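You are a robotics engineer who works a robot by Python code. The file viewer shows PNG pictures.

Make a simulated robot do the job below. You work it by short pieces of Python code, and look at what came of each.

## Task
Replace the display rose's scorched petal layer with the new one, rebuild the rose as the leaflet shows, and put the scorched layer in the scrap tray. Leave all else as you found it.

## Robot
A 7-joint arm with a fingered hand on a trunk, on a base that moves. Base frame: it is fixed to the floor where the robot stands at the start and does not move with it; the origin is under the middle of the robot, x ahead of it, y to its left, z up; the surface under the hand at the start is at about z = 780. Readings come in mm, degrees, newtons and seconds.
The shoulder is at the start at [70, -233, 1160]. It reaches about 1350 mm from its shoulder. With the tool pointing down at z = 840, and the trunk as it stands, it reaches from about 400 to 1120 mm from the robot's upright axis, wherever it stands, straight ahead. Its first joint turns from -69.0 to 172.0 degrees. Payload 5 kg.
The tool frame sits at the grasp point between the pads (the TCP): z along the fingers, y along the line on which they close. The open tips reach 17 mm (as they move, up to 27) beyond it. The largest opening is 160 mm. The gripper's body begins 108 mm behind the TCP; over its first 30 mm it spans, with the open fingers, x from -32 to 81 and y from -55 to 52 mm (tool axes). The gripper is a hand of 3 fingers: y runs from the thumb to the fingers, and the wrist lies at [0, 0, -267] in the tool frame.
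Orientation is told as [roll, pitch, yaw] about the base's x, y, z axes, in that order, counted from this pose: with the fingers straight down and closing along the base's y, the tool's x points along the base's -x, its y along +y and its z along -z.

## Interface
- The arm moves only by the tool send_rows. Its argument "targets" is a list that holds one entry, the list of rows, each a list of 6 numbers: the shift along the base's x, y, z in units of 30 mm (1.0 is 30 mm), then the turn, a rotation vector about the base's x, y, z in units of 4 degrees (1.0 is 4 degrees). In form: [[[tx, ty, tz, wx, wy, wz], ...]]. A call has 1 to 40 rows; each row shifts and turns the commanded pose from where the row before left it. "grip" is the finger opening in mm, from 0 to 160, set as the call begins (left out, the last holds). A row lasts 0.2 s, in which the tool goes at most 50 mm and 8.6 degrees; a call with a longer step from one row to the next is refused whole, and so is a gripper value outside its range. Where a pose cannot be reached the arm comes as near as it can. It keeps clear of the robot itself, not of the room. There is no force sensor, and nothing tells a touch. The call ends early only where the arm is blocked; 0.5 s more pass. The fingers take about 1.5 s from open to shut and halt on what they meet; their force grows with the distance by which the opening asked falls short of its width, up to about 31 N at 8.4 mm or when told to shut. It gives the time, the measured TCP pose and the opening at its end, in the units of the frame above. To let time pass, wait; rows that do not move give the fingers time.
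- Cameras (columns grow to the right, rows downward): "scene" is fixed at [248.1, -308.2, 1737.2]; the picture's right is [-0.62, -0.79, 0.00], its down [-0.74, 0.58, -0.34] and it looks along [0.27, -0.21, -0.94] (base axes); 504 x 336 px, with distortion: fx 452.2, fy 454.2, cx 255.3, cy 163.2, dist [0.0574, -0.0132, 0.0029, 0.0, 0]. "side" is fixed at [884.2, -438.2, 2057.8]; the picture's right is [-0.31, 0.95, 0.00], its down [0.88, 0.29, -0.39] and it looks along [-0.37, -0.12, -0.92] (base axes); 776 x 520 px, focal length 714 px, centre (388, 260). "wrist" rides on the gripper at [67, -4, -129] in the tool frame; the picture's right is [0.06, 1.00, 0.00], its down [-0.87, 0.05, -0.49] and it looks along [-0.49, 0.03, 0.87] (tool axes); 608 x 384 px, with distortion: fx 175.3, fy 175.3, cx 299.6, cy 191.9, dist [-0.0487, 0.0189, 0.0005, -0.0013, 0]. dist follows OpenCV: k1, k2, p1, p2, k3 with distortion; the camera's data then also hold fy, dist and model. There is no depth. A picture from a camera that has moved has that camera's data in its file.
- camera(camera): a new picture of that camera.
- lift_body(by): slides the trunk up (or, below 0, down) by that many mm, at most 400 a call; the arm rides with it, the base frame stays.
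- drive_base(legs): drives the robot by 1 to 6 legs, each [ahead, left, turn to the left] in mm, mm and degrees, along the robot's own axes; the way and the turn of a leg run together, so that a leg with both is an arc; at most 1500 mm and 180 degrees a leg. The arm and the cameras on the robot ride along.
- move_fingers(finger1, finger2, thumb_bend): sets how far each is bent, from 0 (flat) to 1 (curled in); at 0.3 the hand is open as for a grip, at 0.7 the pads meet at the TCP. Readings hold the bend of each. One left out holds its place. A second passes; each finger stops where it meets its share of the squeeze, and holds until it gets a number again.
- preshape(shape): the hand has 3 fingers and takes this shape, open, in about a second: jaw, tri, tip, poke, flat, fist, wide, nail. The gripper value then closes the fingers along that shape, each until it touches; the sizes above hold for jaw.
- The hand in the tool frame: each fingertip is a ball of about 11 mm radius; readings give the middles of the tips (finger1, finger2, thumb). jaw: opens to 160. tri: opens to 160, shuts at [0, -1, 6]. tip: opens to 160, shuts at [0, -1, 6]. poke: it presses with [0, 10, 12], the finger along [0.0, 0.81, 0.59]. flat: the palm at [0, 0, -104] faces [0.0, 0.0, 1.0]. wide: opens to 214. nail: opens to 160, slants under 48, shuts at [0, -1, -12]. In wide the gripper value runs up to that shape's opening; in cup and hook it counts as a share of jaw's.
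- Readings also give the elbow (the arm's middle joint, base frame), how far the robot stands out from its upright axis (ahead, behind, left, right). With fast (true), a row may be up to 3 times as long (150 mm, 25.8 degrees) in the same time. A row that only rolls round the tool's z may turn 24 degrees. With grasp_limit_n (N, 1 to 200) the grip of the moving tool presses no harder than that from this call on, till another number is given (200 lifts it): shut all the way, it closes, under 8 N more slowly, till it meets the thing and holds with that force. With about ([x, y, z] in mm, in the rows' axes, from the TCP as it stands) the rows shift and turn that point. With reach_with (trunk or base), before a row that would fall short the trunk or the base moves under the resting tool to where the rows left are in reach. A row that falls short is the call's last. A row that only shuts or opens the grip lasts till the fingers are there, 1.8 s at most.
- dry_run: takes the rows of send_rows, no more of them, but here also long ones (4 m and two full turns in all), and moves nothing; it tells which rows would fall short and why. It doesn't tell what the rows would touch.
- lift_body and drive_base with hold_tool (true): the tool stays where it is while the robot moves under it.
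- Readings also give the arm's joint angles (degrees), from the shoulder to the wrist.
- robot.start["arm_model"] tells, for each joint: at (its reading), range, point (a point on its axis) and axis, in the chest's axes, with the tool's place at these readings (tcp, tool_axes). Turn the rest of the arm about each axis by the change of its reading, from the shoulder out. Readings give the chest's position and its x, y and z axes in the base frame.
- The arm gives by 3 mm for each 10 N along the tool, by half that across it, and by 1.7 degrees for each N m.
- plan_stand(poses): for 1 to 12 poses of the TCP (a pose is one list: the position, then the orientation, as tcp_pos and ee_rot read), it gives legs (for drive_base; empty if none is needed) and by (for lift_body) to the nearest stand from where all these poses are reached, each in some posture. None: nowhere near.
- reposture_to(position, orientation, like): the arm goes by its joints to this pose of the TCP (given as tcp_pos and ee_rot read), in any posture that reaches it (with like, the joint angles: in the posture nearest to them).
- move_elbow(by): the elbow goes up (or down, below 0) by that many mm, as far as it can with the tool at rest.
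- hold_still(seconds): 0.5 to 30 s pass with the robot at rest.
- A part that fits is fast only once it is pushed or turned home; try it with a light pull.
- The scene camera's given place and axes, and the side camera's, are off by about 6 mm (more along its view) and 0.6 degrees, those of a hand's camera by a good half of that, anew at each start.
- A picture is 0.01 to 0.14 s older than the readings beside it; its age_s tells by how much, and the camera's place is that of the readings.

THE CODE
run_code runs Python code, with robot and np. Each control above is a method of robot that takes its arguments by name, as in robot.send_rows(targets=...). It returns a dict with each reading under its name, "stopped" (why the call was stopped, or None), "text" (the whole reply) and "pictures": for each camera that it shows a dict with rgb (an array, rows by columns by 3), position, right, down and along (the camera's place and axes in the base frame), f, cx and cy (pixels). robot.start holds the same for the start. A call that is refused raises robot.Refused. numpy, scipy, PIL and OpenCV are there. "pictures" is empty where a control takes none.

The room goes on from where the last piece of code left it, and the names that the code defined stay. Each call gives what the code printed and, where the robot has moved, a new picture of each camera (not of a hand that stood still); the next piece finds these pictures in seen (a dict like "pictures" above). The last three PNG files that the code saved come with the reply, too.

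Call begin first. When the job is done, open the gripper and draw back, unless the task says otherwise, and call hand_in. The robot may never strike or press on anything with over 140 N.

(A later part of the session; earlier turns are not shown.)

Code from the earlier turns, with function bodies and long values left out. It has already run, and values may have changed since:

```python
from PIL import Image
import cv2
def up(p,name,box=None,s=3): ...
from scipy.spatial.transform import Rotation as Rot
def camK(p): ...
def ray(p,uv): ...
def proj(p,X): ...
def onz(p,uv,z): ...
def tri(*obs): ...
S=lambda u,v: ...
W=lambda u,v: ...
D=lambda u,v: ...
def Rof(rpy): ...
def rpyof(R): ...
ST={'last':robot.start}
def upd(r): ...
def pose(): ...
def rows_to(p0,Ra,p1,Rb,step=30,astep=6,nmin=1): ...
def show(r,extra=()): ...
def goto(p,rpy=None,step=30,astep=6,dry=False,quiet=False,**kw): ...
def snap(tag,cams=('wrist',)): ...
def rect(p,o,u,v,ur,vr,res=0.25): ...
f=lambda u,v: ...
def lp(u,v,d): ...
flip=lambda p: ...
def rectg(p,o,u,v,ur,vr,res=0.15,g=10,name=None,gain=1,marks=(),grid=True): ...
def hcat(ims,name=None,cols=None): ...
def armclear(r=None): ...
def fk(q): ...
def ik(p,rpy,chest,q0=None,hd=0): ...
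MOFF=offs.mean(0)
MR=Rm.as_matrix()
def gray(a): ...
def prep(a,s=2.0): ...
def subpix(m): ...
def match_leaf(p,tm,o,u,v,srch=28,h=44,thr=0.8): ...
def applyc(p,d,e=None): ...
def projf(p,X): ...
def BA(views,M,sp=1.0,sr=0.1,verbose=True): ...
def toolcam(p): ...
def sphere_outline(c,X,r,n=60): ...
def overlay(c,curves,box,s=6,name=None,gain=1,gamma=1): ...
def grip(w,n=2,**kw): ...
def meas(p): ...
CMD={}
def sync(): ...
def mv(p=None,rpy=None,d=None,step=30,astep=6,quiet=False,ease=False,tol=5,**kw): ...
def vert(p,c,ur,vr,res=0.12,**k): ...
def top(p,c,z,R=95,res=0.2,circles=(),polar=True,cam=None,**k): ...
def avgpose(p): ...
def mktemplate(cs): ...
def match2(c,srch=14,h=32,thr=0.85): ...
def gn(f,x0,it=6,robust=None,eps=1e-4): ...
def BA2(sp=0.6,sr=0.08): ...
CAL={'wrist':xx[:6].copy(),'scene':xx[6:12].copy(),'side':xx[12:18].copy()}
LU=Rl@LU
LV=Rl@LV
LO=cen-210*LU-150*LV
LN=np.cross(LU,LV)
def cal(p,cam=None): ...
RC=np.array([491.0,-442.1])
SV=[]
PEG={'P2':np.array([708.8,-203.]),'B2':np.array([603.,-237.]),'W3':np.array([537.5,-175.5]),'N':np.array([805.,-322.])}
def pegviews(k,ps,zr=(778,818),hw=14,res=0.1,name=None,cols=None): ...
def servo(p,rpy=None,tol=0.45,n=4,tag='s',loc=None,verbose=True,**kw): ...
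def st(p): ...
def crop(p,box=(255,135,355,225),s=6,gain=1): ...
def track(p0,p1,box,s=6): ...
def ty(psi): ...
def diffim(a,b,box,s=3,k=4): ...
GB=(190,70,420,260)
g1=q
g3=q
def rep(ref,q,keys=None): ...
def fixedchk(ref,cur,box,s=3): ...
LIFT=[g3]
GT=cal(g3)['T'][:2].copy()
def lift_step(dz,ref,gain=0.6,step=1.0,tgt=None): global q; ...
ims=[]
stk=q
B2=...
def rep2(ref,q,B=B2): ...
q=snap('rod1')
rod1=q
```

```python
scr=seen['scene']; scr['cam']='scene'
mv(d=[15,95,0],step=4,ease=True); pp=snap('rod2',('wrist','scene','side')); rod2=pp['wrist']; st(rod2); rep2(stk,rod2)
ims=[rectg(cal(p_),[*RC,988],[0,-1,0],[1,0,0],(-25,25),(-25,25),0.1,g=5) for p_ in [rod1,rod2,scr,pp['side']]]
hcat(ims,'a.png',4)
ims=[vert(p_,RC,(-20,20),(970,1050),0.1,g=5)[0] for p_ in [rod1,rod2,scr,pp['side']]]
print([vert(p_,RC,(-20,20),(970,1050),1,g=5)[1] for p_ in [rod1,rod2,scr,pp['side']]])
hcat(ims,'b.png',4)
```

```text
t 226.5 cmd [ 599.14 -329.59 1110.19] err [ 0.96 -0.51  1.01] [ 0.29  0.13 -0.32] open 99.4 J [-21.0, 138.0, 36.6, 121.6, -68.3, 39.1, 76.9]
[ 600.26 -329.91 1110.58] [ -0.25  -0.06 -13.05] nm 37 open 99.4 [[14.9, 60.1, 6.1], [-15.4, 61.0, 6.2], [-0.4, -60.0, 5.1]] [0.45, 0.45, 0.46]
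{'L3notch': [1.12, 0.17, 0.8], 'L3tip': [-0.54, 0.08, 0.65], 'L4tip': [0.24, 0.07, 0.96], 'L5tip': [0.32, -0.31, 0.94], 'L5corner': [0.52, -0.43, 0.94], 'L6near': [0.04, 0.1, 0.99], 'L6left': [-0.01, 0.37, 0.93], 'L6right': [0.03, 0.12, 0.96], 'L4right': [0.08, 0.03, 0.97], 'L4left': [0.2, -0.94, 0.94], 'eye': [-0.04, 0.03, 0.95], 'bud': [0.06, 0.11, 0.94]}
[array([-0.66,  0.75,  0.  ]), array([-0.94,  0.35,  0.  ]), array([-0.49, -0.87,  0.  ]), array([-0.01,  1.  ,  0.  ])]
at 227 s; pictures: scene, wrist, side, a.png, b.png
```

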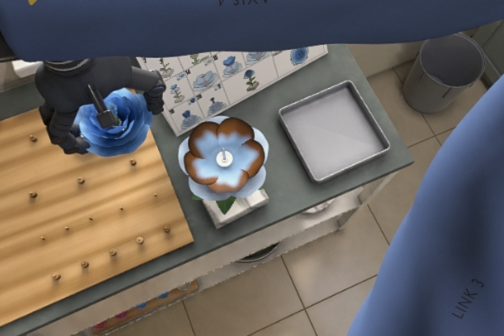

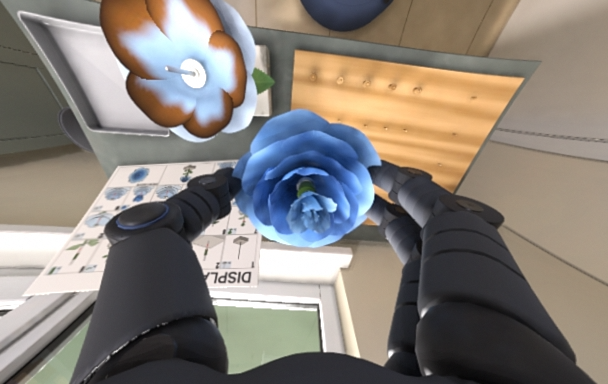

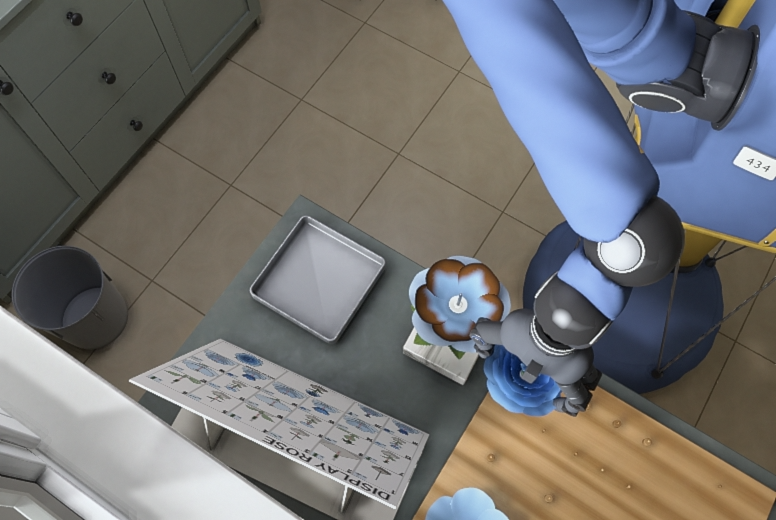

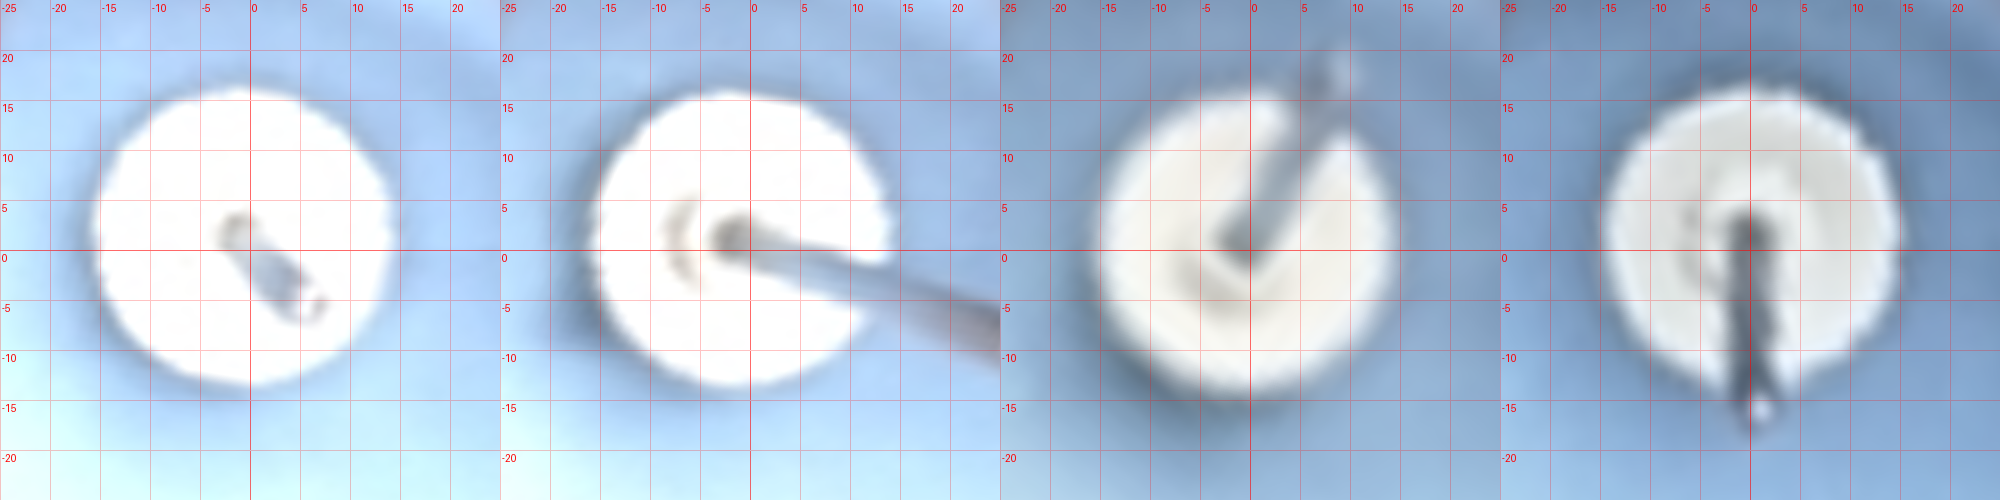

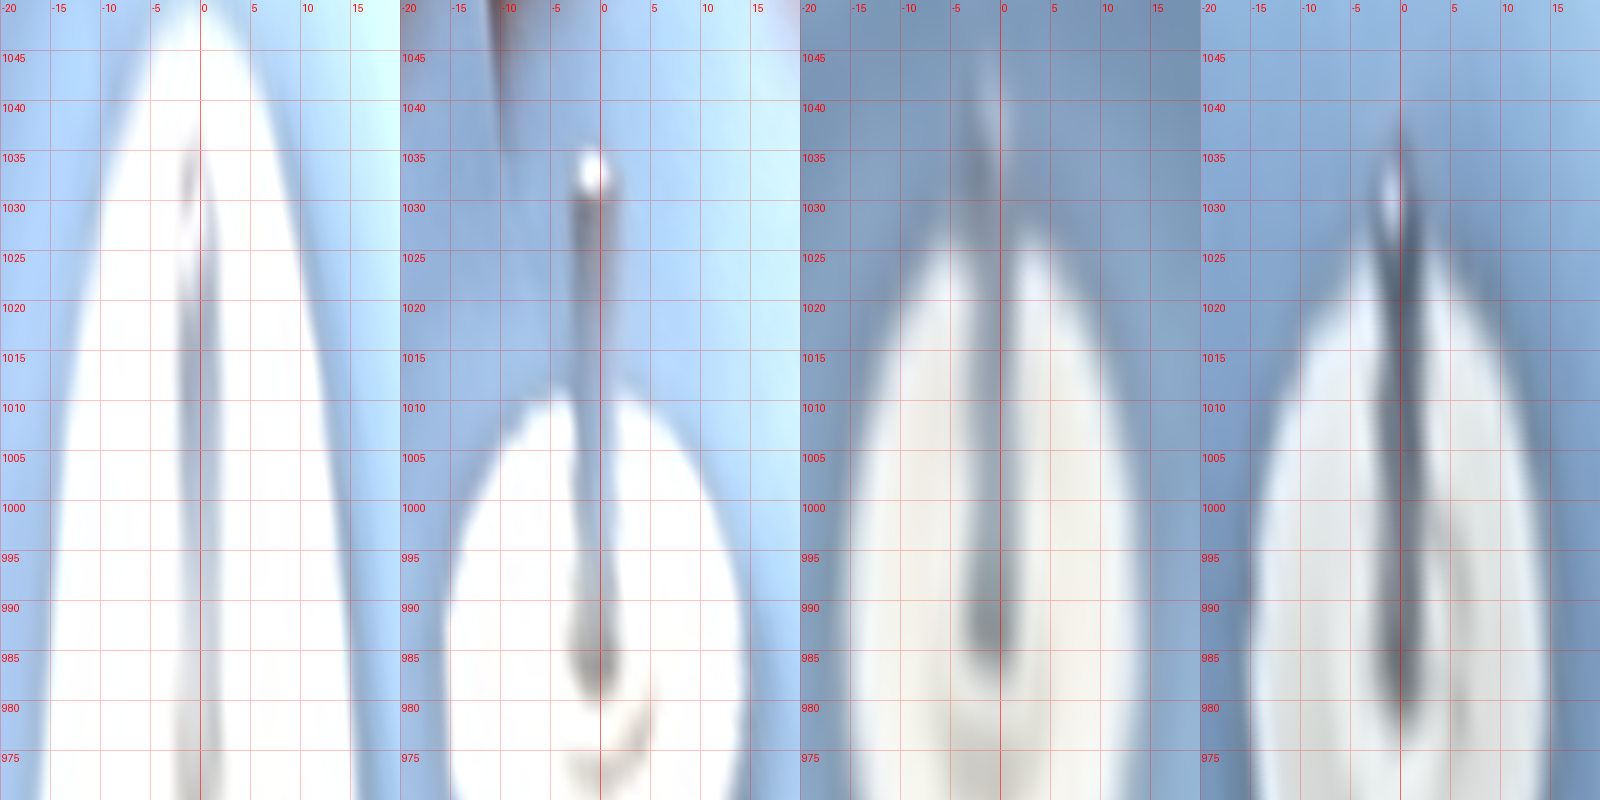

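```python
RC=np.array([491.75,-441.65])
HUB=np.array([1.8,3.05])
TP=PEG['P2']-HUB
off=CMD['p']-cal(rod2)['T']
mv([TP[0]+off[0],TP[1]+off[1],1060],step=4.5,ease=True)
mv(d=[0,0,-100],step=4,ease=True)
mv(d=[0,0,-90],step=4,ease=True)
q=snap('pl'); st(q); rep2(stk,q)
hcat([Image.fromarray(q['rgb']).resize((912,576),Image.BICUBIC),Image.fromarray(SV[0]['rgb']).resize((912,576),Image.BICUBIC)],'a.png')
```

```text
t 234.7 cmd [ 706.08 -207.29 1060.  ] err [ 1.82 -0.31  1.5 ] [ 0.29  0.13 -0.32] open 99.4 J [-40.9, 146.9, 52.0, 110.4, -69.5, 34.0, 82.9]
t 243.1 cmd [ 706.08 -207.29  960.  ] err [ 1.72  0.09 -1.2 ] [ 0.29  0.13 -0.32] open 99.4 J [-48.0, 146.0, 50.5, 113.5, -64.8, 25.4, 86.3]
t 251.0 cmd [ 706.08 -207.29  870.  ] err [ 0.42 -0.51 -0.9 ] [ 0.29  0.13 -0.32] open 99.4 J [-54.4, 146.3, 48.3, 114.4, -60.4, 18.1, 87.8]
[ 706.36 -207.88  870.38] [ -0.22  -0.13 -13.09] nm 5 open 99.4 [[14.9, 60.1, 6.1], [-15.4, 61.0, 6.2], [-0.4, -60.0, 5.1]] [0.45, 0.45, 0.46]
{'L3notch': [-0.28, -0.5, 0.79], 'L3tip': None, 'L4tip': [0.11, 0.2, 0.95], 'L5tip': [0.54, 0.04, 0.91], 'L5corner': [0.17, -0.08, 0.93], 'L6near': [0.17, 0.26, 0.96], 'L6left': [0.56, 0.87, 0.78], 'L6right': [0.22, 0.93, 0.81], 'L4right': [0.2, -0.01, 0.94], 'L4left': [0.73, -2.68, 0.74], 'eye': [0.54, -0.13, 0.69], 'bud': [-0.14, 0.42, 0.8]}
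at 251 s; pictures: scene, wrist, side, a.png
```

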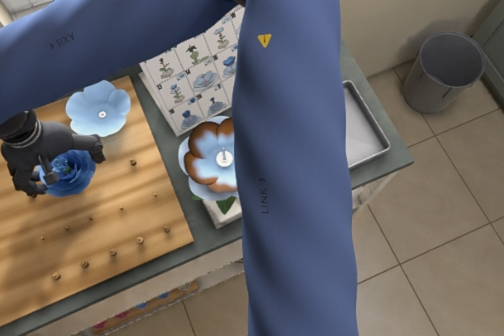

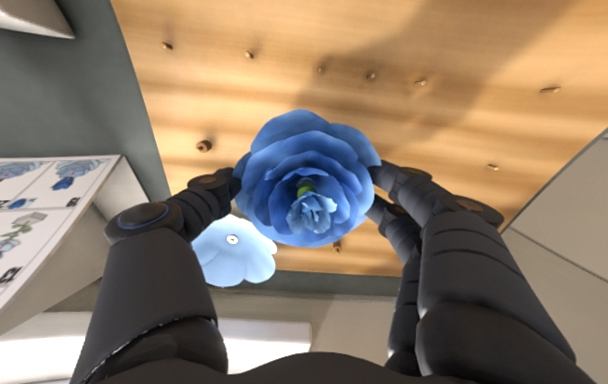

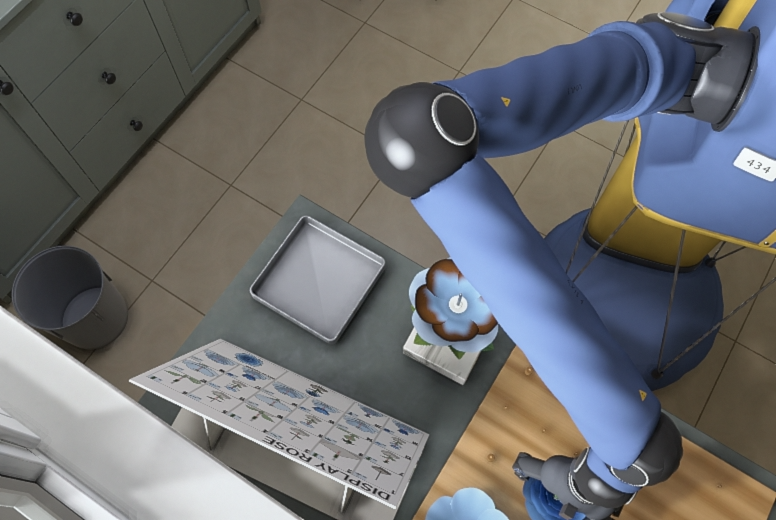

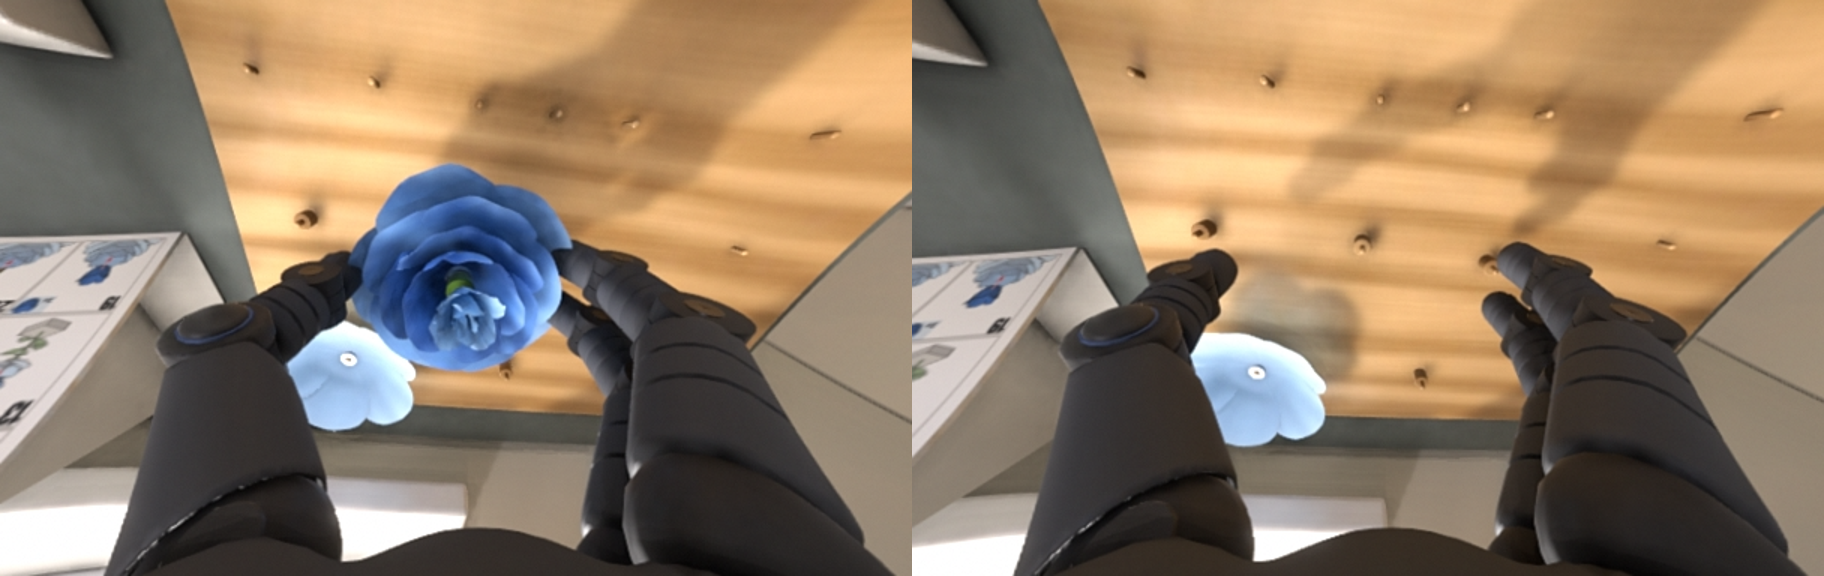

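```python
EX,EY,EZ=np.eye(3)
def patch(c,X,u,v,h,res=0.25):
    a=rect(c,X,u,v,(-h,h+res/2),(-h-res/2,h),res); g=np.log(gray(a)+8)
    return cv2.GaussianBlur(g,(0,0),0.5/res)-cv2.GaussianBlur(g,(0,0),5/res)
def withe(a,e):
    q=applyc(a,CAL['wrist'],e); q['cald']=True; q['e']=e
    Rt=Rot.from_rotvec(np.radians(e[3:])).as_matrix()@(camK(a)[2].T@MR.T)
    q['T']=a['position']+e[:3]-Rt@MOFF; q['Rt']=Rt; return q
def reloc(p,refs,LM,verbose=False,thr=0.8):
    a=avgpose(p); c=withe(a,np.zeros(6)); Xs=[];uv=[]
    for ref in refs:
        for L in LM:
            X,h=L[0],L[1]; u,v=(L[2],L[3]) if len(L)>2 else (-EY,EX)
            pix=projf(c,X[None])[0]
            if not(4<pix[0]<604 and 4<pix[1]<380): continue
            t=patch(ref,X,u,v,h+4)[16:-16,16:-16]; s=patch(c,X,u,v,h+4)
            r=subpix(cv2.matchTemplate(s,t,cv2.TM_CCOEFF_NORMED))
            if r is None or r[2]<thr: continue
            d=np.array([r[0]-16,16-r[1]])*0.25
            if verbose: print('    ',X.round(),d,round(r[2],2))
            Xs.append(X);uv.append(projf(c,(X+u*d[0]+v*d[1])[None])[0])
    e=np.zeros(6)
    if len(Xs)>=2:
        Xs=np.array(Xs);uv=np.array(uv)
        f=lambda e:np.r_[(projf(applyc(a,CAL['wrist'],e),Xs)-uv).ravel()/0.2,e/np.array([.6]*3+[.06]*3)]
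        e,_=gn(f,e,5,(2*len(Xs),1.5))
    q=withe(a,e); q['nm']=len(Xs); return q
c0=cal(SV[0])
LMP=[(onz(c0,uv,z),h) for uv,z,h in [((149,47),794,9),((236,53),794,8),((313,66),794,7),((368,71),794,8),((422,76),794,9),((568,76),795,14),((194,152),797,12),((502,162),794,13),((230,248),805.5,12)]]
def onplane(c,uv,o,n):
    a,v=ray(c,uv); return a+v*((o-a)@n)/(v@n)
LMP+=[(onplane(c0,uv,LO,LN),h,LU,LV) for uv,h in [((50,197),18),((82,222),12),((60,180),18)]]
c1=reloc(SV[1],[c0],LMP+[(np.array([*PEG['P2'],800]),10)],True); print(c1['e'],c1['nm'])
cq=reloc(q,[c0],LMP,True); print(cq['T'],cq['e'])
hcat([rectg(c_,[*PEG['P2'],z],-EY,EX,(-12,12),(-12,12),0.05,g=2,marks=[(0,0,rr)],grid=False,gain=1.0) for z,rr in [(800,6),(807,2)] for c_ in [c0,c1,cal(SV[2]),cal(SV[3])]],'a.png',4)
```

```text
[ 583. -308.  794.] [-0.68  0.08] 0.99
     [ 602. -238.  794.] [-0.19 -0.01] 0.99
     [ 624. -175.  794.] [ 0.12 -0.12] 0.87
     [ 637. -127.  794.] [ 0.26 -0.38] 0.97
     [650. -78. 794.] [ 0.87 -0.45] 0.87
     [ 674. -312.  797.] [-0.43 -0.54] 0.94
     [755.  26. 794.] [ 1.28 -0.99] 0.95
     [ 808. -323.  806.] [-0.72 -1.62] 0.98
     [ 709. -205.  800.] [ 0.17 -0.81] 0.98
[ 0.34  0.12  1.   -0.01  0.   -0.  ] 9
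     [ 583. -308.  794.] [ 1.12 -0.97] 0.99
     [ 602. -238.  794.] [ 0.77 -0.87] 0.98
     [ 624. -175.  794.] [ 0.52 -0.2 ] 0.89
     [650. -78. 794.] [ 1.53 -0.76] 0.92
     [ 674. -312.  797.] [ 0.93 -1.07] 0.98
     [755.  26. 794.] [ 1.66 -1.31] 0.98
     [ 808. -323.  806.] [ 0.91 -1.17] 0.97
     [ 683. -467.  822.] [ 2.56 -1.02] 1.0
     [ 672. -471.  802.] [ 2.52 -1.03] 0.99
[ 707.07 -207.15  870.35] [ 0.72  0.7   0.18  0.07 -0.04  0.04]
at 251 s; pictures: a.png
```

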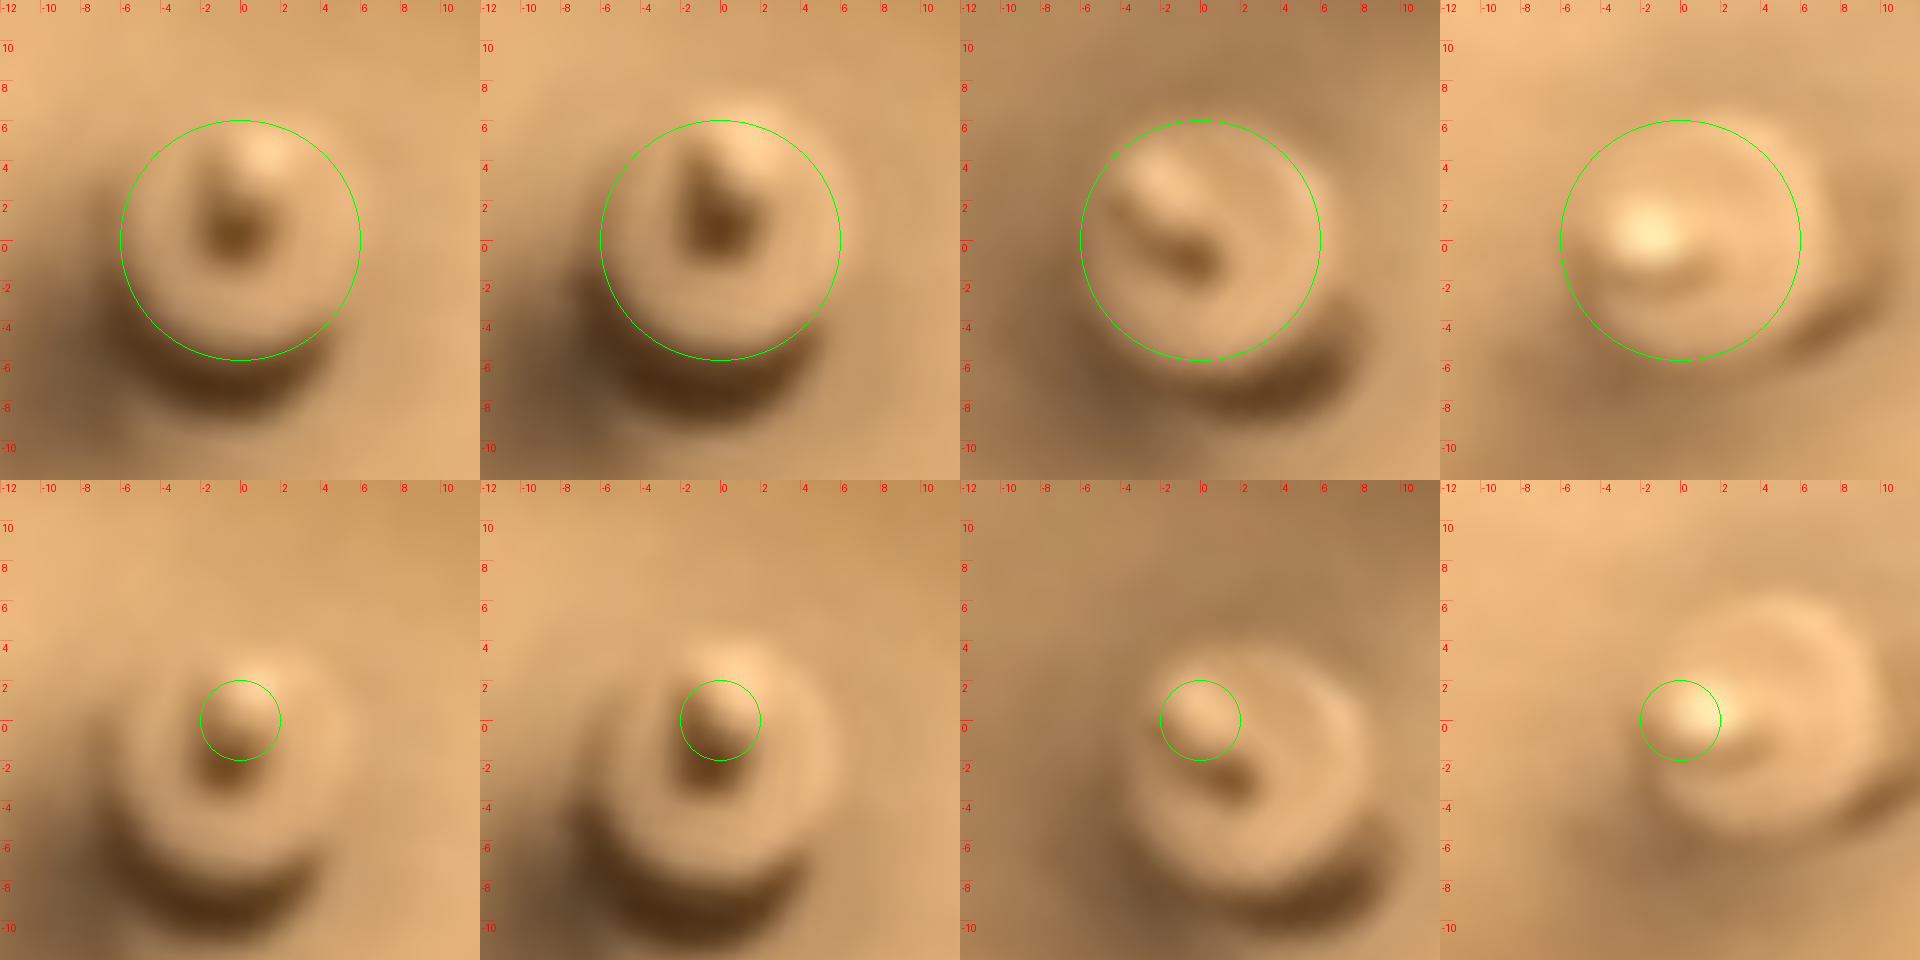

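```python
locP=lambda p:reloc(p,[c0,c1],LMP)
TP=np.array([707.8,-207.6])
mv(d=[0.6,-0.4,-17],step=1.5,ease=True,quiet=True)
q=servo([*TP,853],None,tol=0.3,n=3,loc=locP,step=1); pre=q
B3={k:B2[k] for k in ['L3tip','L4tip','L6near','L6right','L4right','bud']}
def down(dz,tgt,loc,ref,B=None,gain=0.5,lim=0.4):
    global q,cq
    e=np.clip((tgt-cq['T'][:2])*gain,-lim,lim) if tgt is not None else np.zeros(2)
    mv(d=[e[0],e[1],-dz],step=0.8,quiet=True,tol=9); q=snap('d'); cq=loc(q)
    print(cq['T'],rpyof(cq['Rt']),'nm',cq['nm'],'cmd-meas',CMD['p']-cq['T'],ST['last']['opening'],ST['last']['fingertips'])
    if B: rep2(ref,q,B)
cq=locP(q); print(CMD['p']-cq['T'])
for i in range(4): down(1.5,TP,locP,pre,B3)
hcat([diffim(pre,q,GB,3.8),crop(q,GB,3.8,1.2)],'a.png',2)
```

```text
at [ 707.4  -207.33  853.97] [ -0.2   -0.11 -13.07] e [ 0.4  -0.27 -0.97] nm 14
  at [ 707.54 -206.79  852.93] [ -0.18  -0.11 -13.07] e [ 0.26 -0.81  0.07] nm 16
  at [ 707.87 -208.46  852.23] [ -0.21  -0.07 -13.06] e [-0.07  0.86  0.77] nm 13
  at [ 707.89 -207.15  852.76] [ -0.13  -0.12 -13.03] e [-0.09 -0.45  0.24] nm 13
[-0.62 -0.75  0.12]
[ 707.52 -207.47  851.66] [ -0.19  -0.08 -13.08] nm 15 cmd-meas [-0.3  -0.66 -0.28] 99.4 [[14.9, 60.1, 6.1], [-15.4, 61.0, 6.2], [-0.4, -60.0, 5.1]]
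{'L3tip': [-0.08, 0.17, 1.0], 'L4tip': [0.06, -0.02, 1.0], 'L6near': [-0.07, -0.01, 1.0], 'L6right': [0.01, -0.01, 1.0], 'L4right': [0.0, 0.01, 1.0], 'bud': [0.01, -0.0, 1.0]}
[ 708.11 -207.66  850.1 ] [ -0.18  -0.12 -13.06] nm 12 cmd-meas [-0.75 -0.53 -0.22] 99.4 [[14.9, 60.1, 6.1], [-15.4, 61.0, 6.2], [-0.4, -60.0, 5.1]]
{'L3tip': [-0.17, 0.13, 0.99], 'L4tip': [0.05, -0.02, 0.99], 'L6near': [-0.01, -0.0, 1.0], 'L6right': [-0.01, 0.01, 1.0], 'L4right': [-0.01, -0.0, 1.0], 'bud': [-0.01, 0.03, 1.0]}
[ 708.88 -207.57  848.32] [ -0.19  -0.11 -13.08] nm 15 cmd-meas [-1.68 -0.59  0.06] 99.4 [[14.9, 60.1, 6.1], [-15.4, 61.0, 6.2], [-0.4, -60.0, 5.1]]
{'L3tip': [-0.34, 0.16, 0.98], 'L4tip': [0.04, -0.01, 0.99], 'L6near': [-0.01, 0.01, 1.0], 'L6right': [0.01, -0.02, 1.0], 'L4right': [0.01, 0.01, 1.0], 'bud': [0.0, 0.04, 1.0]}
[ 707.92 -207.08  846.54] [ -0.23  -0.1  -13.09] nm 13 cmd-meas [-1.11 -1.1   0.34] 99.4 [[14.9, 60.1, 6.1], [-15.4, 61.0, 6.2], [-0.4, -60.0, 5.1]]
{'L3tip': [-1.94, 1.02, 0.96], 'L4tip': [-0.0, -0.01, 0.99], 'L6near': [-0.08, -0.01, 0.99], 'L6right': [0.02, -0.04, 1.0], 'L4right': [0.0, 0.0, 1.0], 'bud': [0.01, 0.02, 0.99]}
at 260 s; pictures: scene, wrist, side, a.png
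```

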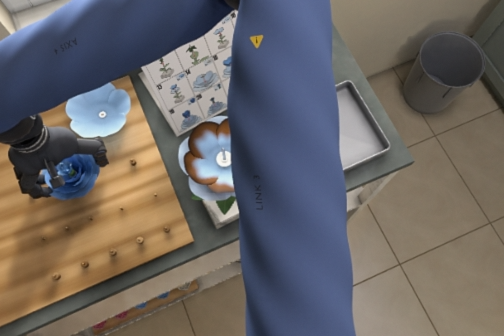

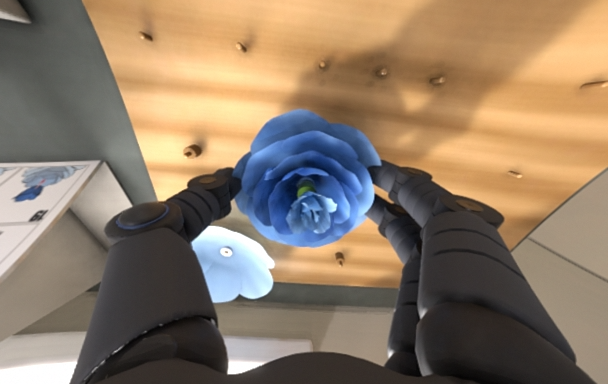

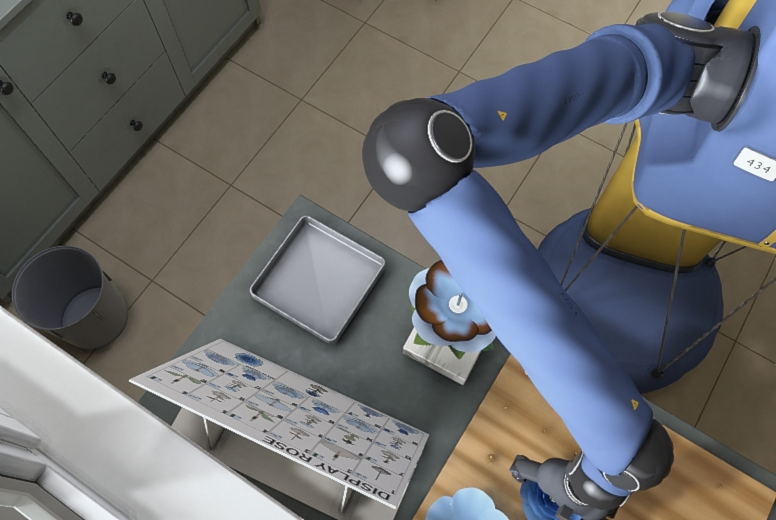

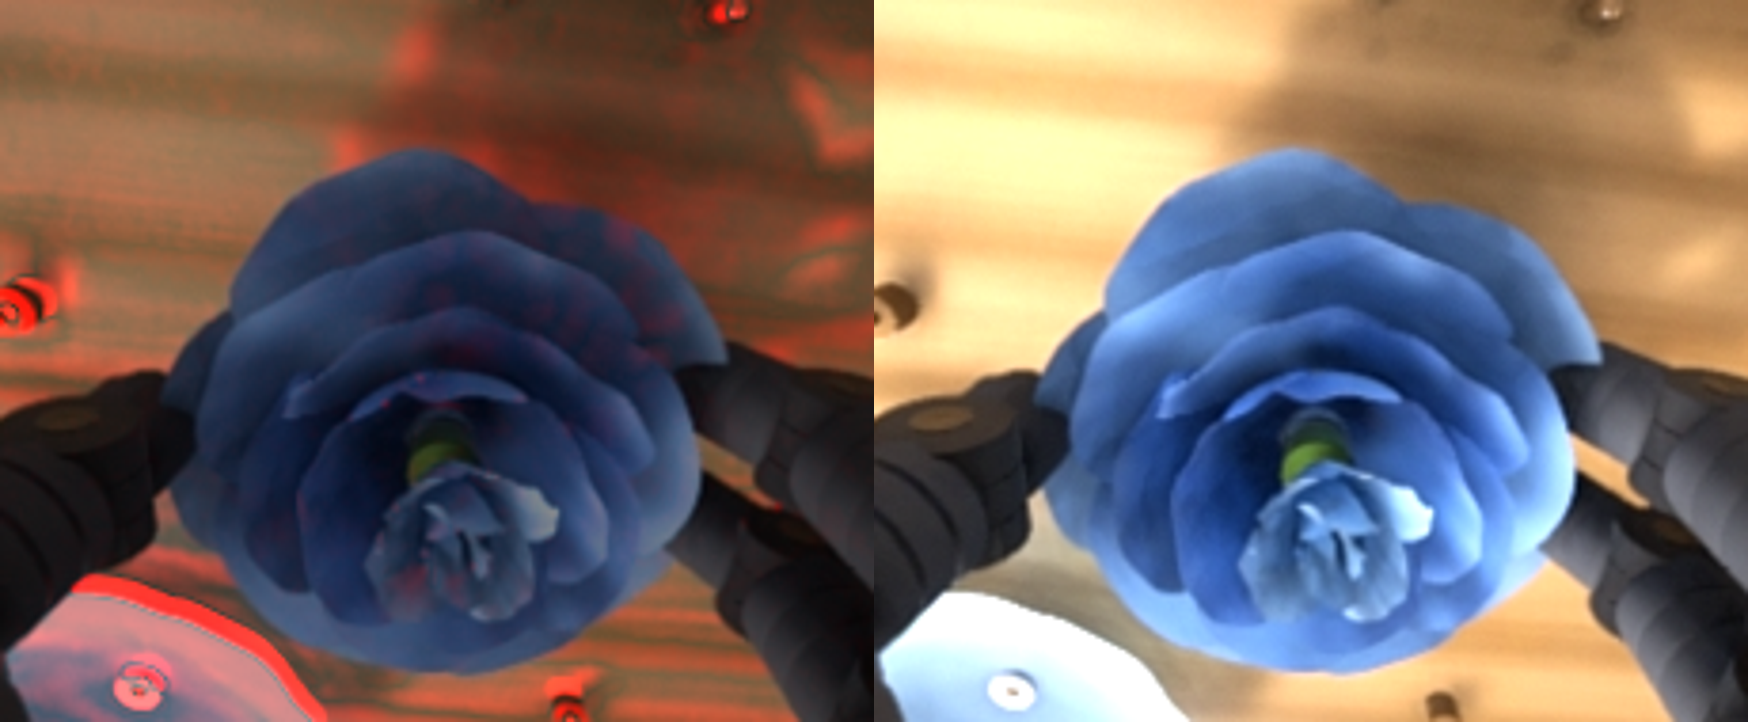

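```python
B3={k:B2[k] for k in ['L4tip','L6near','L6right','L4right','bud']}
def moved(ref,q,B): 
    return max(np.linalg.norm(t[:2]) if (t:=track(ref,q,b,4)) is not None else 9 for b in B.values())
for i in range(6):
    down(1.2,TP,locP,pre,B3,gain=0.3)
    if moved(pre,q,B3)>0.25 or (CMD['p']-cq['T'])[2]<-1.0: break
hcat([diffim(pre,q,GB,3.8),crop(q,GB,3.8,1.2)],'a.png',2)
```

```text
[ 706.89 -207.42  844.69] [ -0.19  -0.1  -13.08] nm 15 cmd-meas [-0.12 -0.92  0.99] 99.4 [[14.9, 60.1, 6.1], [-15.4, 61.0, 6.2], [-0.4, -60.0, 5.1]]
{'L4tip': [0.04, -0.01, 0.99], 'L6near': [-0.1, -0.01, 0.99], 'L6right': [0.02, -0.05, 1.0], 'L4right': [0.01, -0.0, 1.0], 'bud': [-0.0, 0.03, 0.99]}
[ 708.24 -207.44  844.14] [ -0.17  -0.09 -13.06] nm 16 cmd-meas [-1.2  -0.95  0.34] 99.4 [[14.9, 60.1, 6.1], [-15.4, 61.0, 6.2], [-0.4, -60.0, 5.1]]
{'L4tip': [0.02, 0.24, 0.99], 'L6near': [-0.05, 0.32, 0.98], 'L6right': [-0.0, 0.38, 1.0], 'L4right': [-0.02, -0.03, 1.0], 'bud': [-0.0, 0.42, 0.97]}
at 261 s; pictures: scene, wrist, side, a.png
```

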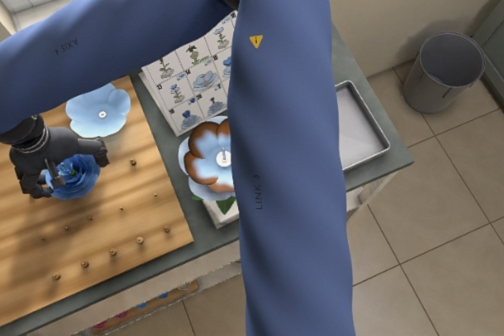

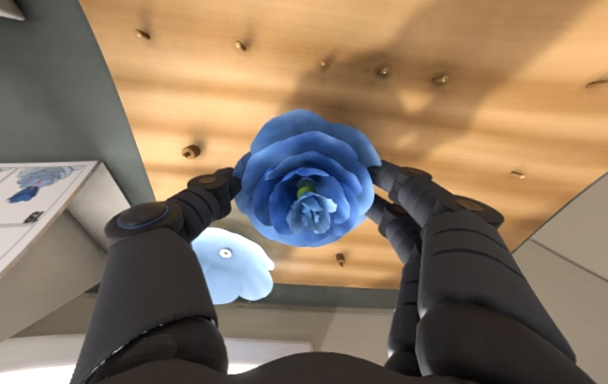

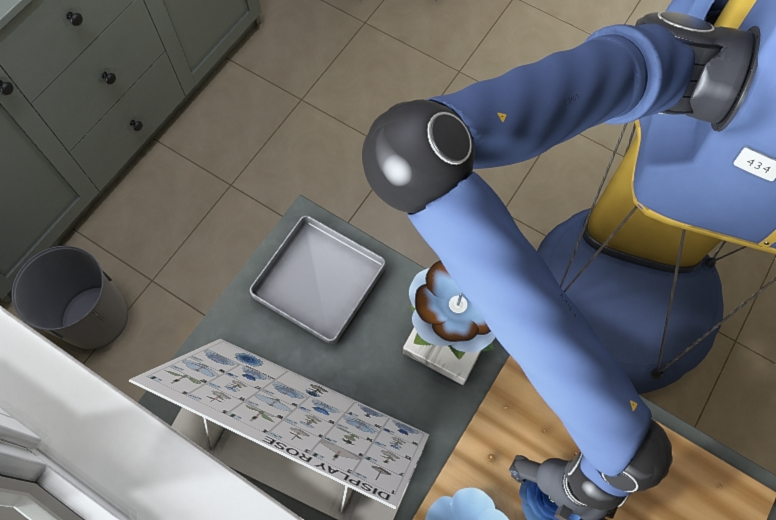

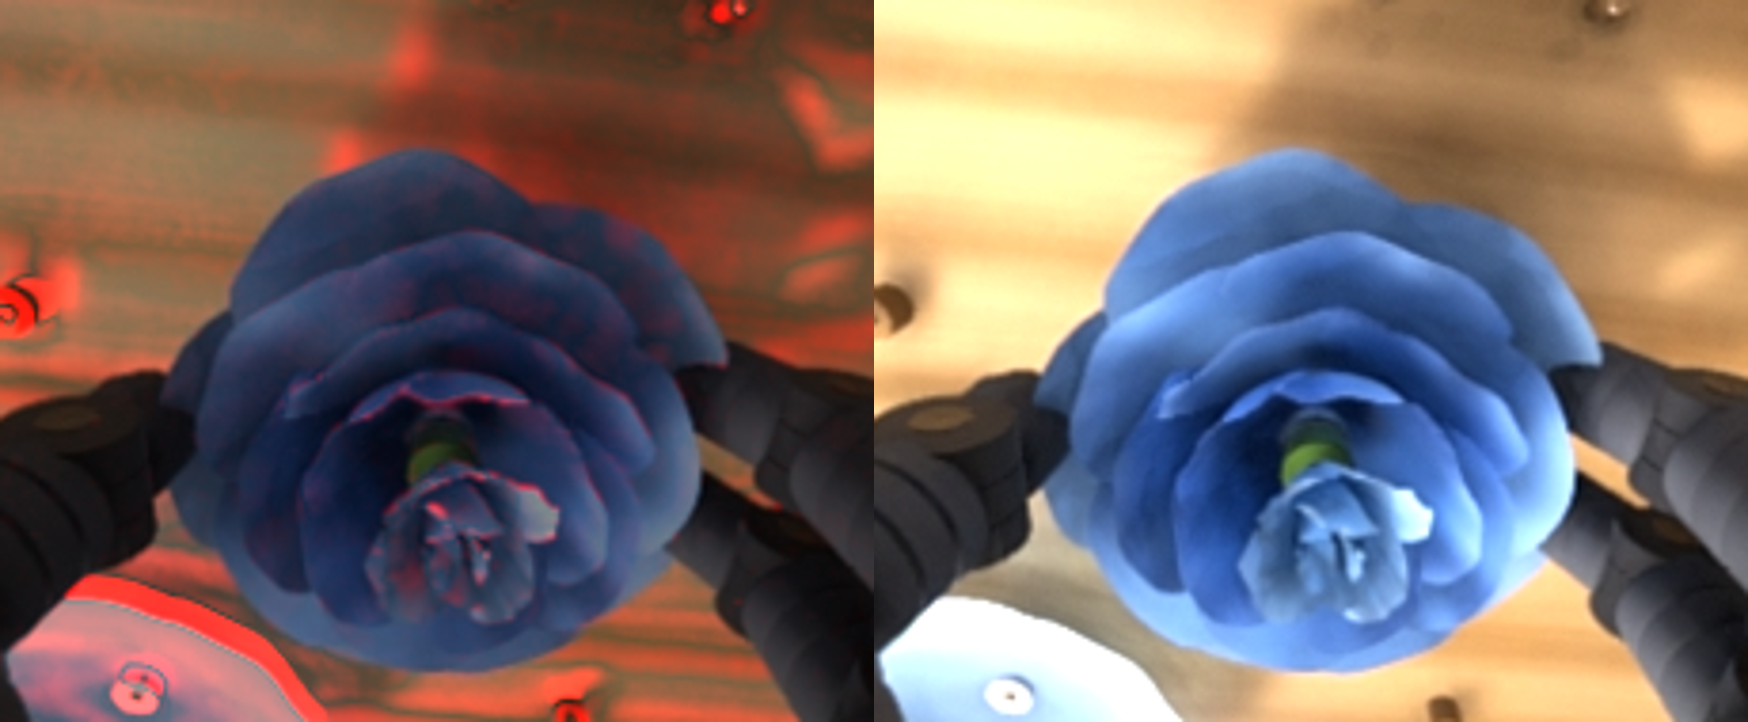

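```python
TP=np.array([707.3,-207.5])
for i in range(4):
    down(1.0,TP,locP,pre,B3,gain=0.5,lim=0.5)
    if moved(pre,q,B3)>0.8 or (CMD['p']-cq['T'])[2]<-0.9: break
hcat([diffim(pre,q,GB,3.8),crop(q,GB,3.8,1.2)],'a.png',2)
```

```text
[ 708.3  -207.55  843.75] [ -0.18  -0.1  -13.05] nm 15 cmd-meas [-1.73 -0.87 -0.27] 99.4 [[14.9, 60.1, 6.1], [-15.4, 61.0, 6.2], [-0.4, -60.0, 5.1]]
{'L4tip': [-0.1, 0.32, 0.99], 'L6near': [-0.04, 0.42, 0.97], 'L6right': [-0.01, 0.39, 1.0], 'L4right': [0.04, 0.06, 1.0], 'bud': [-0.03, 0.49, 0.97]}
[ 707.79 -207.73  842.46] [ -0.17  -0.1  -13.06] nm 16 cmd-meas [-1.72 -0.66  0.02] 99.4 [[14.9, 60.1, 6.1], [-15.4, 61.0, 6.2], [-0.4, -60.0, 5.1]]
{'L4tip': [-0.1, 0.04, 0.99], 'L6near': [-0.04, 0.04, 0.99], 'L6right': [-0.01, 0.01, 1.0], 'L4right': [0.0, 0.02, 1.0], 'bud': [-0.01, 0.04, 0.99]}
[ 706.48 -207.16  841.23] [ -0.12  -0.06 -13.07] nm 13 cmd-meas [-0.65 -1.12  0.25] 99.5 [[14.9, 60.1, 6.1], [-15.4, 61.0, 6.2], [-0.4, -60.0, 5.1]]
{'L4tip': [0.07, -0.02, 0.98], 'L6near': [-0.08, -0.03, 0.99], 'L6right': [0.01, -0.05, 1.0], 'L4right': [-0.0, -0.0, 1.0], 'bud': [-0.0, -0.01, 0.99]}
[ 706.59 -207.29  840.91] [ -0.12  -0.08 -13.06] nm 14 cmd-meas [-0.36 -1.16 -0.43] 99.5 [[14.9, 60.1, 6.1], [-15.4, 61.0, 6.2], [-0.4, -60.0, 5.1]]
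{'L4tip': [-0.06, 0.05, 0.98], 'L6near': [-0.16, 0.15, 0.98], 'L6right': [-0.01, 0.08, 1.0], 'L4right': [0.03, 0.25, 1.0], 'bud': [-0.04, 0.16, 0.98]}
at 264 s; pictures: scene, wrist, side, a.png
```

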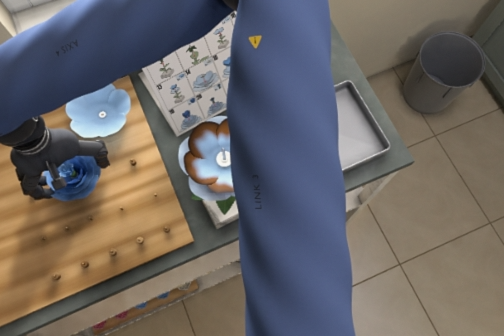

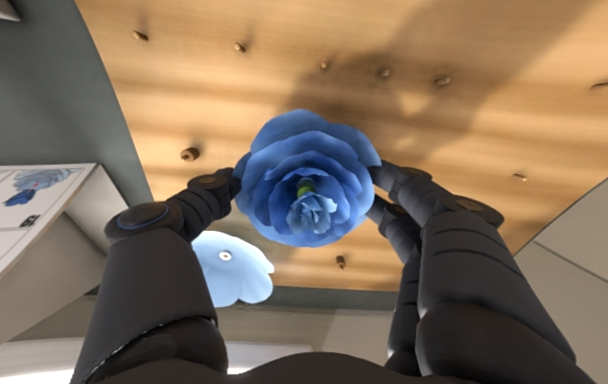

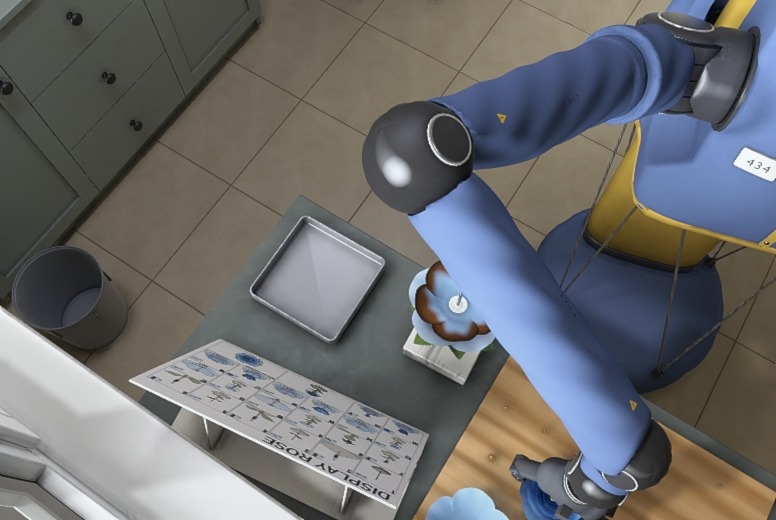

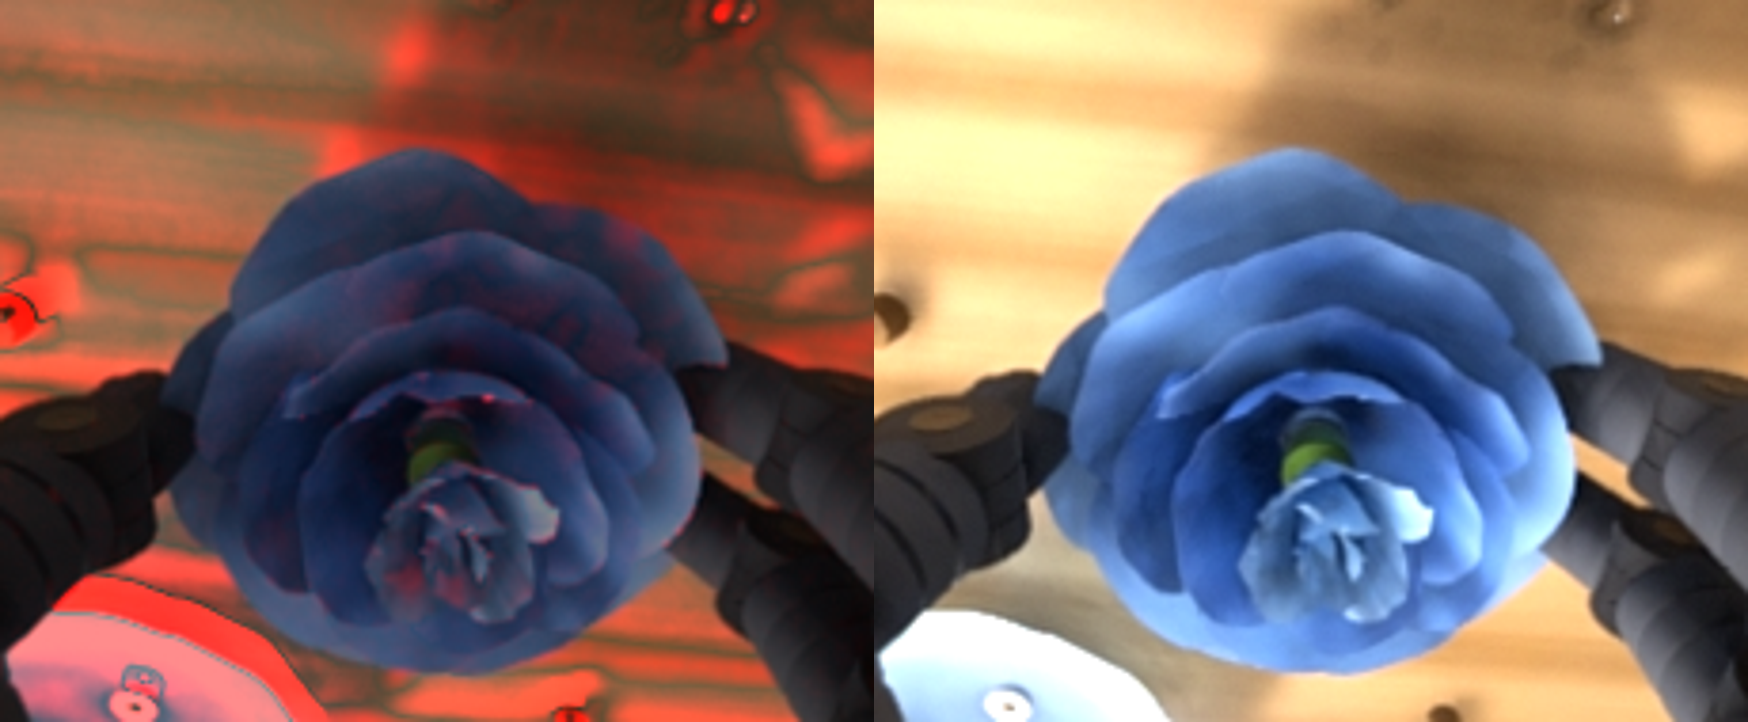

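```python
down(0.7,None,locP,pre,B3)
```

```text
[ 706.65 -207.54  840.7 ] [ -0.2   -0.18 -13.07] nm 14 cmd-meas [-0.42 -0.91 -0.92] 99.5 [[14.9, 60.1, 6.1], [-15.4, 61.0, 6.2], [-0.4, -60.0, 5.1]]
{'L4tip': [0.1, 0.18, 0.98], 'L6near': [-0.07, 0.33, 0.99], 'L6right': [0.03, 0.3, 1.0], 'L4right': [0.26, 0.33, 1.0], 'bud': [-0.01, 0.48, 0.97]}
at 264 s; pictures: scene, wrist, side
```

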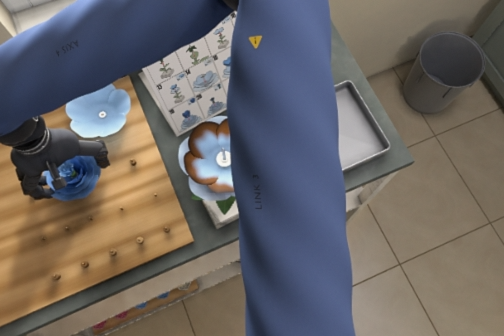

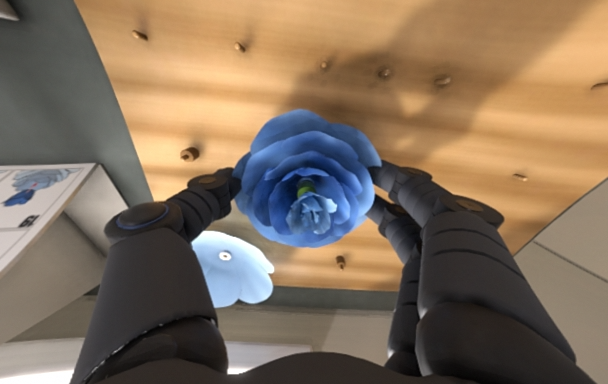

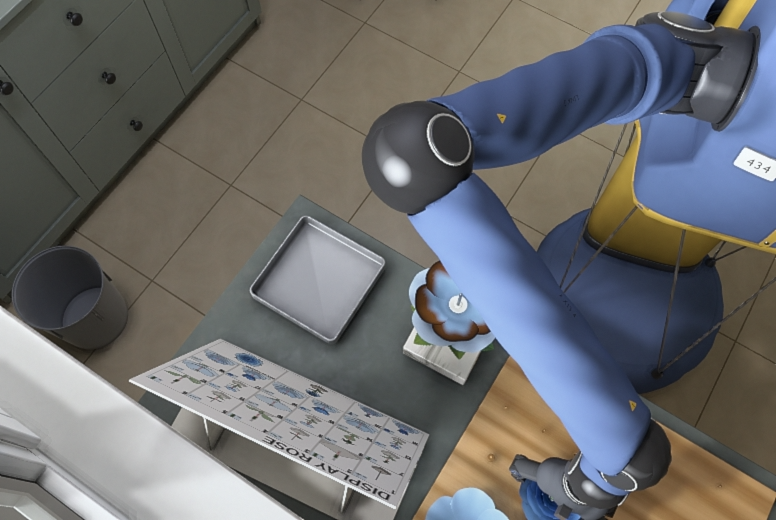

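```python
mv(d=[0.2,0,0.7],quiet=True); q=snap('d'); cq=locP(q); print(cq['T']); rep2(pre,q,B3); park_closed=q; park_T=cq['T'].copy(); park_R=cq['Rt'].copy()
B4={k:B2[k] for k in ['L4tip','L5corner','L6near','L6right','L4right','eye','bud']}
for w in [103,106.5,110,113.5,118]:
    r=grip(w,3); q=snap('d'); print(w,r['opening'],r['fingertips']); rep2(pre,q,B4)
    if moved(pre,q,{'b':B2['bud']})>3.5: break
hcat([diffim(pre,q,GB,3.8),crop(q,GB,3.8,1.2)],'a.png',2)
```

```text
[ 706.67 -207.42  840.89]
{'L4tip': [0.11, 0.17, 0.98], 'L6near': [-0.05, 0.31, 0.99], 'L6right': [0.02, 0.31, 1.0], 'L4right': [0.23, 0.28, 1.0], 'bud': [-0.02, 0.47, 0.97]}
103 102.6 [[14.6, 62.4, 6.8], [-15.0, 63.3, 6.2], [0.4, -62.1, 5.0]]
{'L4tip': [-0.02, 0.73, 0.97], 'L5corner': [-0.16, 1.05, 0.99], 'L6near': [-0.01, 0.98, 0.97], 'L6right': [0.23, 1.09, 1.0], 'L4right': [1.07, 0.52, 0.99], 'eye': [0.35, 0.85, 0.94], 'bud': [-0.02, 1.32, 0.97]}
106.5 105.3 [[15.4, 63.7, 6.7], [-15.0, 63.3, 6.2], [-0.2, -63.3, 5.7]]
{'L4tip': [-1.83, -0.54, 0.97], 'L5corner': [-1.3, -0.22, 0.96], 'L6near': [-1.32, -0.17, 0.97], 'L6right': [-0.79, 0.25, 1.0], 'L4right': [0.33, 0.04, 0.98], 'eye': [-0.44, -0.05, 0.96], 'bud': [-1.5, -0.06, 0.97]}
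110 108.8 [[15.2, 67.2, 7.3], [-15.6, 64.8, 5.9], [-0.6, -67.5, 5.2]]
{'L4tip': [-1.66, -0.59, 0.96], 'L5corner': [-1.22, -0.19, 0.96], 'L6near': [-1.19, -0.23, 0.97], 'L6right': [-0.79, 0.12, 1.0], 'L4right': [0.56, -0.39, 0.95], 'eye': [-0.41, -0.03, 0.97], 'bud': [-1.46, -0.08, 0.96]}
113.5 112.2 [[15.7, 66.9, 6.7], [-16.4, 67.2, 6.5], [-0.6, -68.8, 4.2]]
{'L4tip': [-2.09, -0.65, 0.96], 'L5corner': [-1.23, -0.21, 0.96], 'L6near': [-1.21, -0.25, 0.97], 'L6right': [-0.79, 0.09, 1.0], 'L4right': [0.81, -0.33, 0.83], 'eye': [-0.43, -0.06, 0.96], 'bud': [-1.46, -0.09, 0.96]}
118 116.6 [[15.1, 69.6, 6.4], [-15.4, 68.3, 6.0], [0.2, -71.6, 4.8]]
{'L4tip': [-1.72, -0.59, 0.96], 'L5corner': [-1.23, -0.2, 0.97], 'L6near': [-1.19, -0.22, 0.97], 'L6right': [-0.78, 0.1, 1.0], 'L4right': [0.97, -0.77, 0.82], 'eye': [-0.4, -0.06, 0.96], 'bud': [-1.46, -0.08, 0.96]}
at 269 s; pictures: scene, wrist, side, a.png
```

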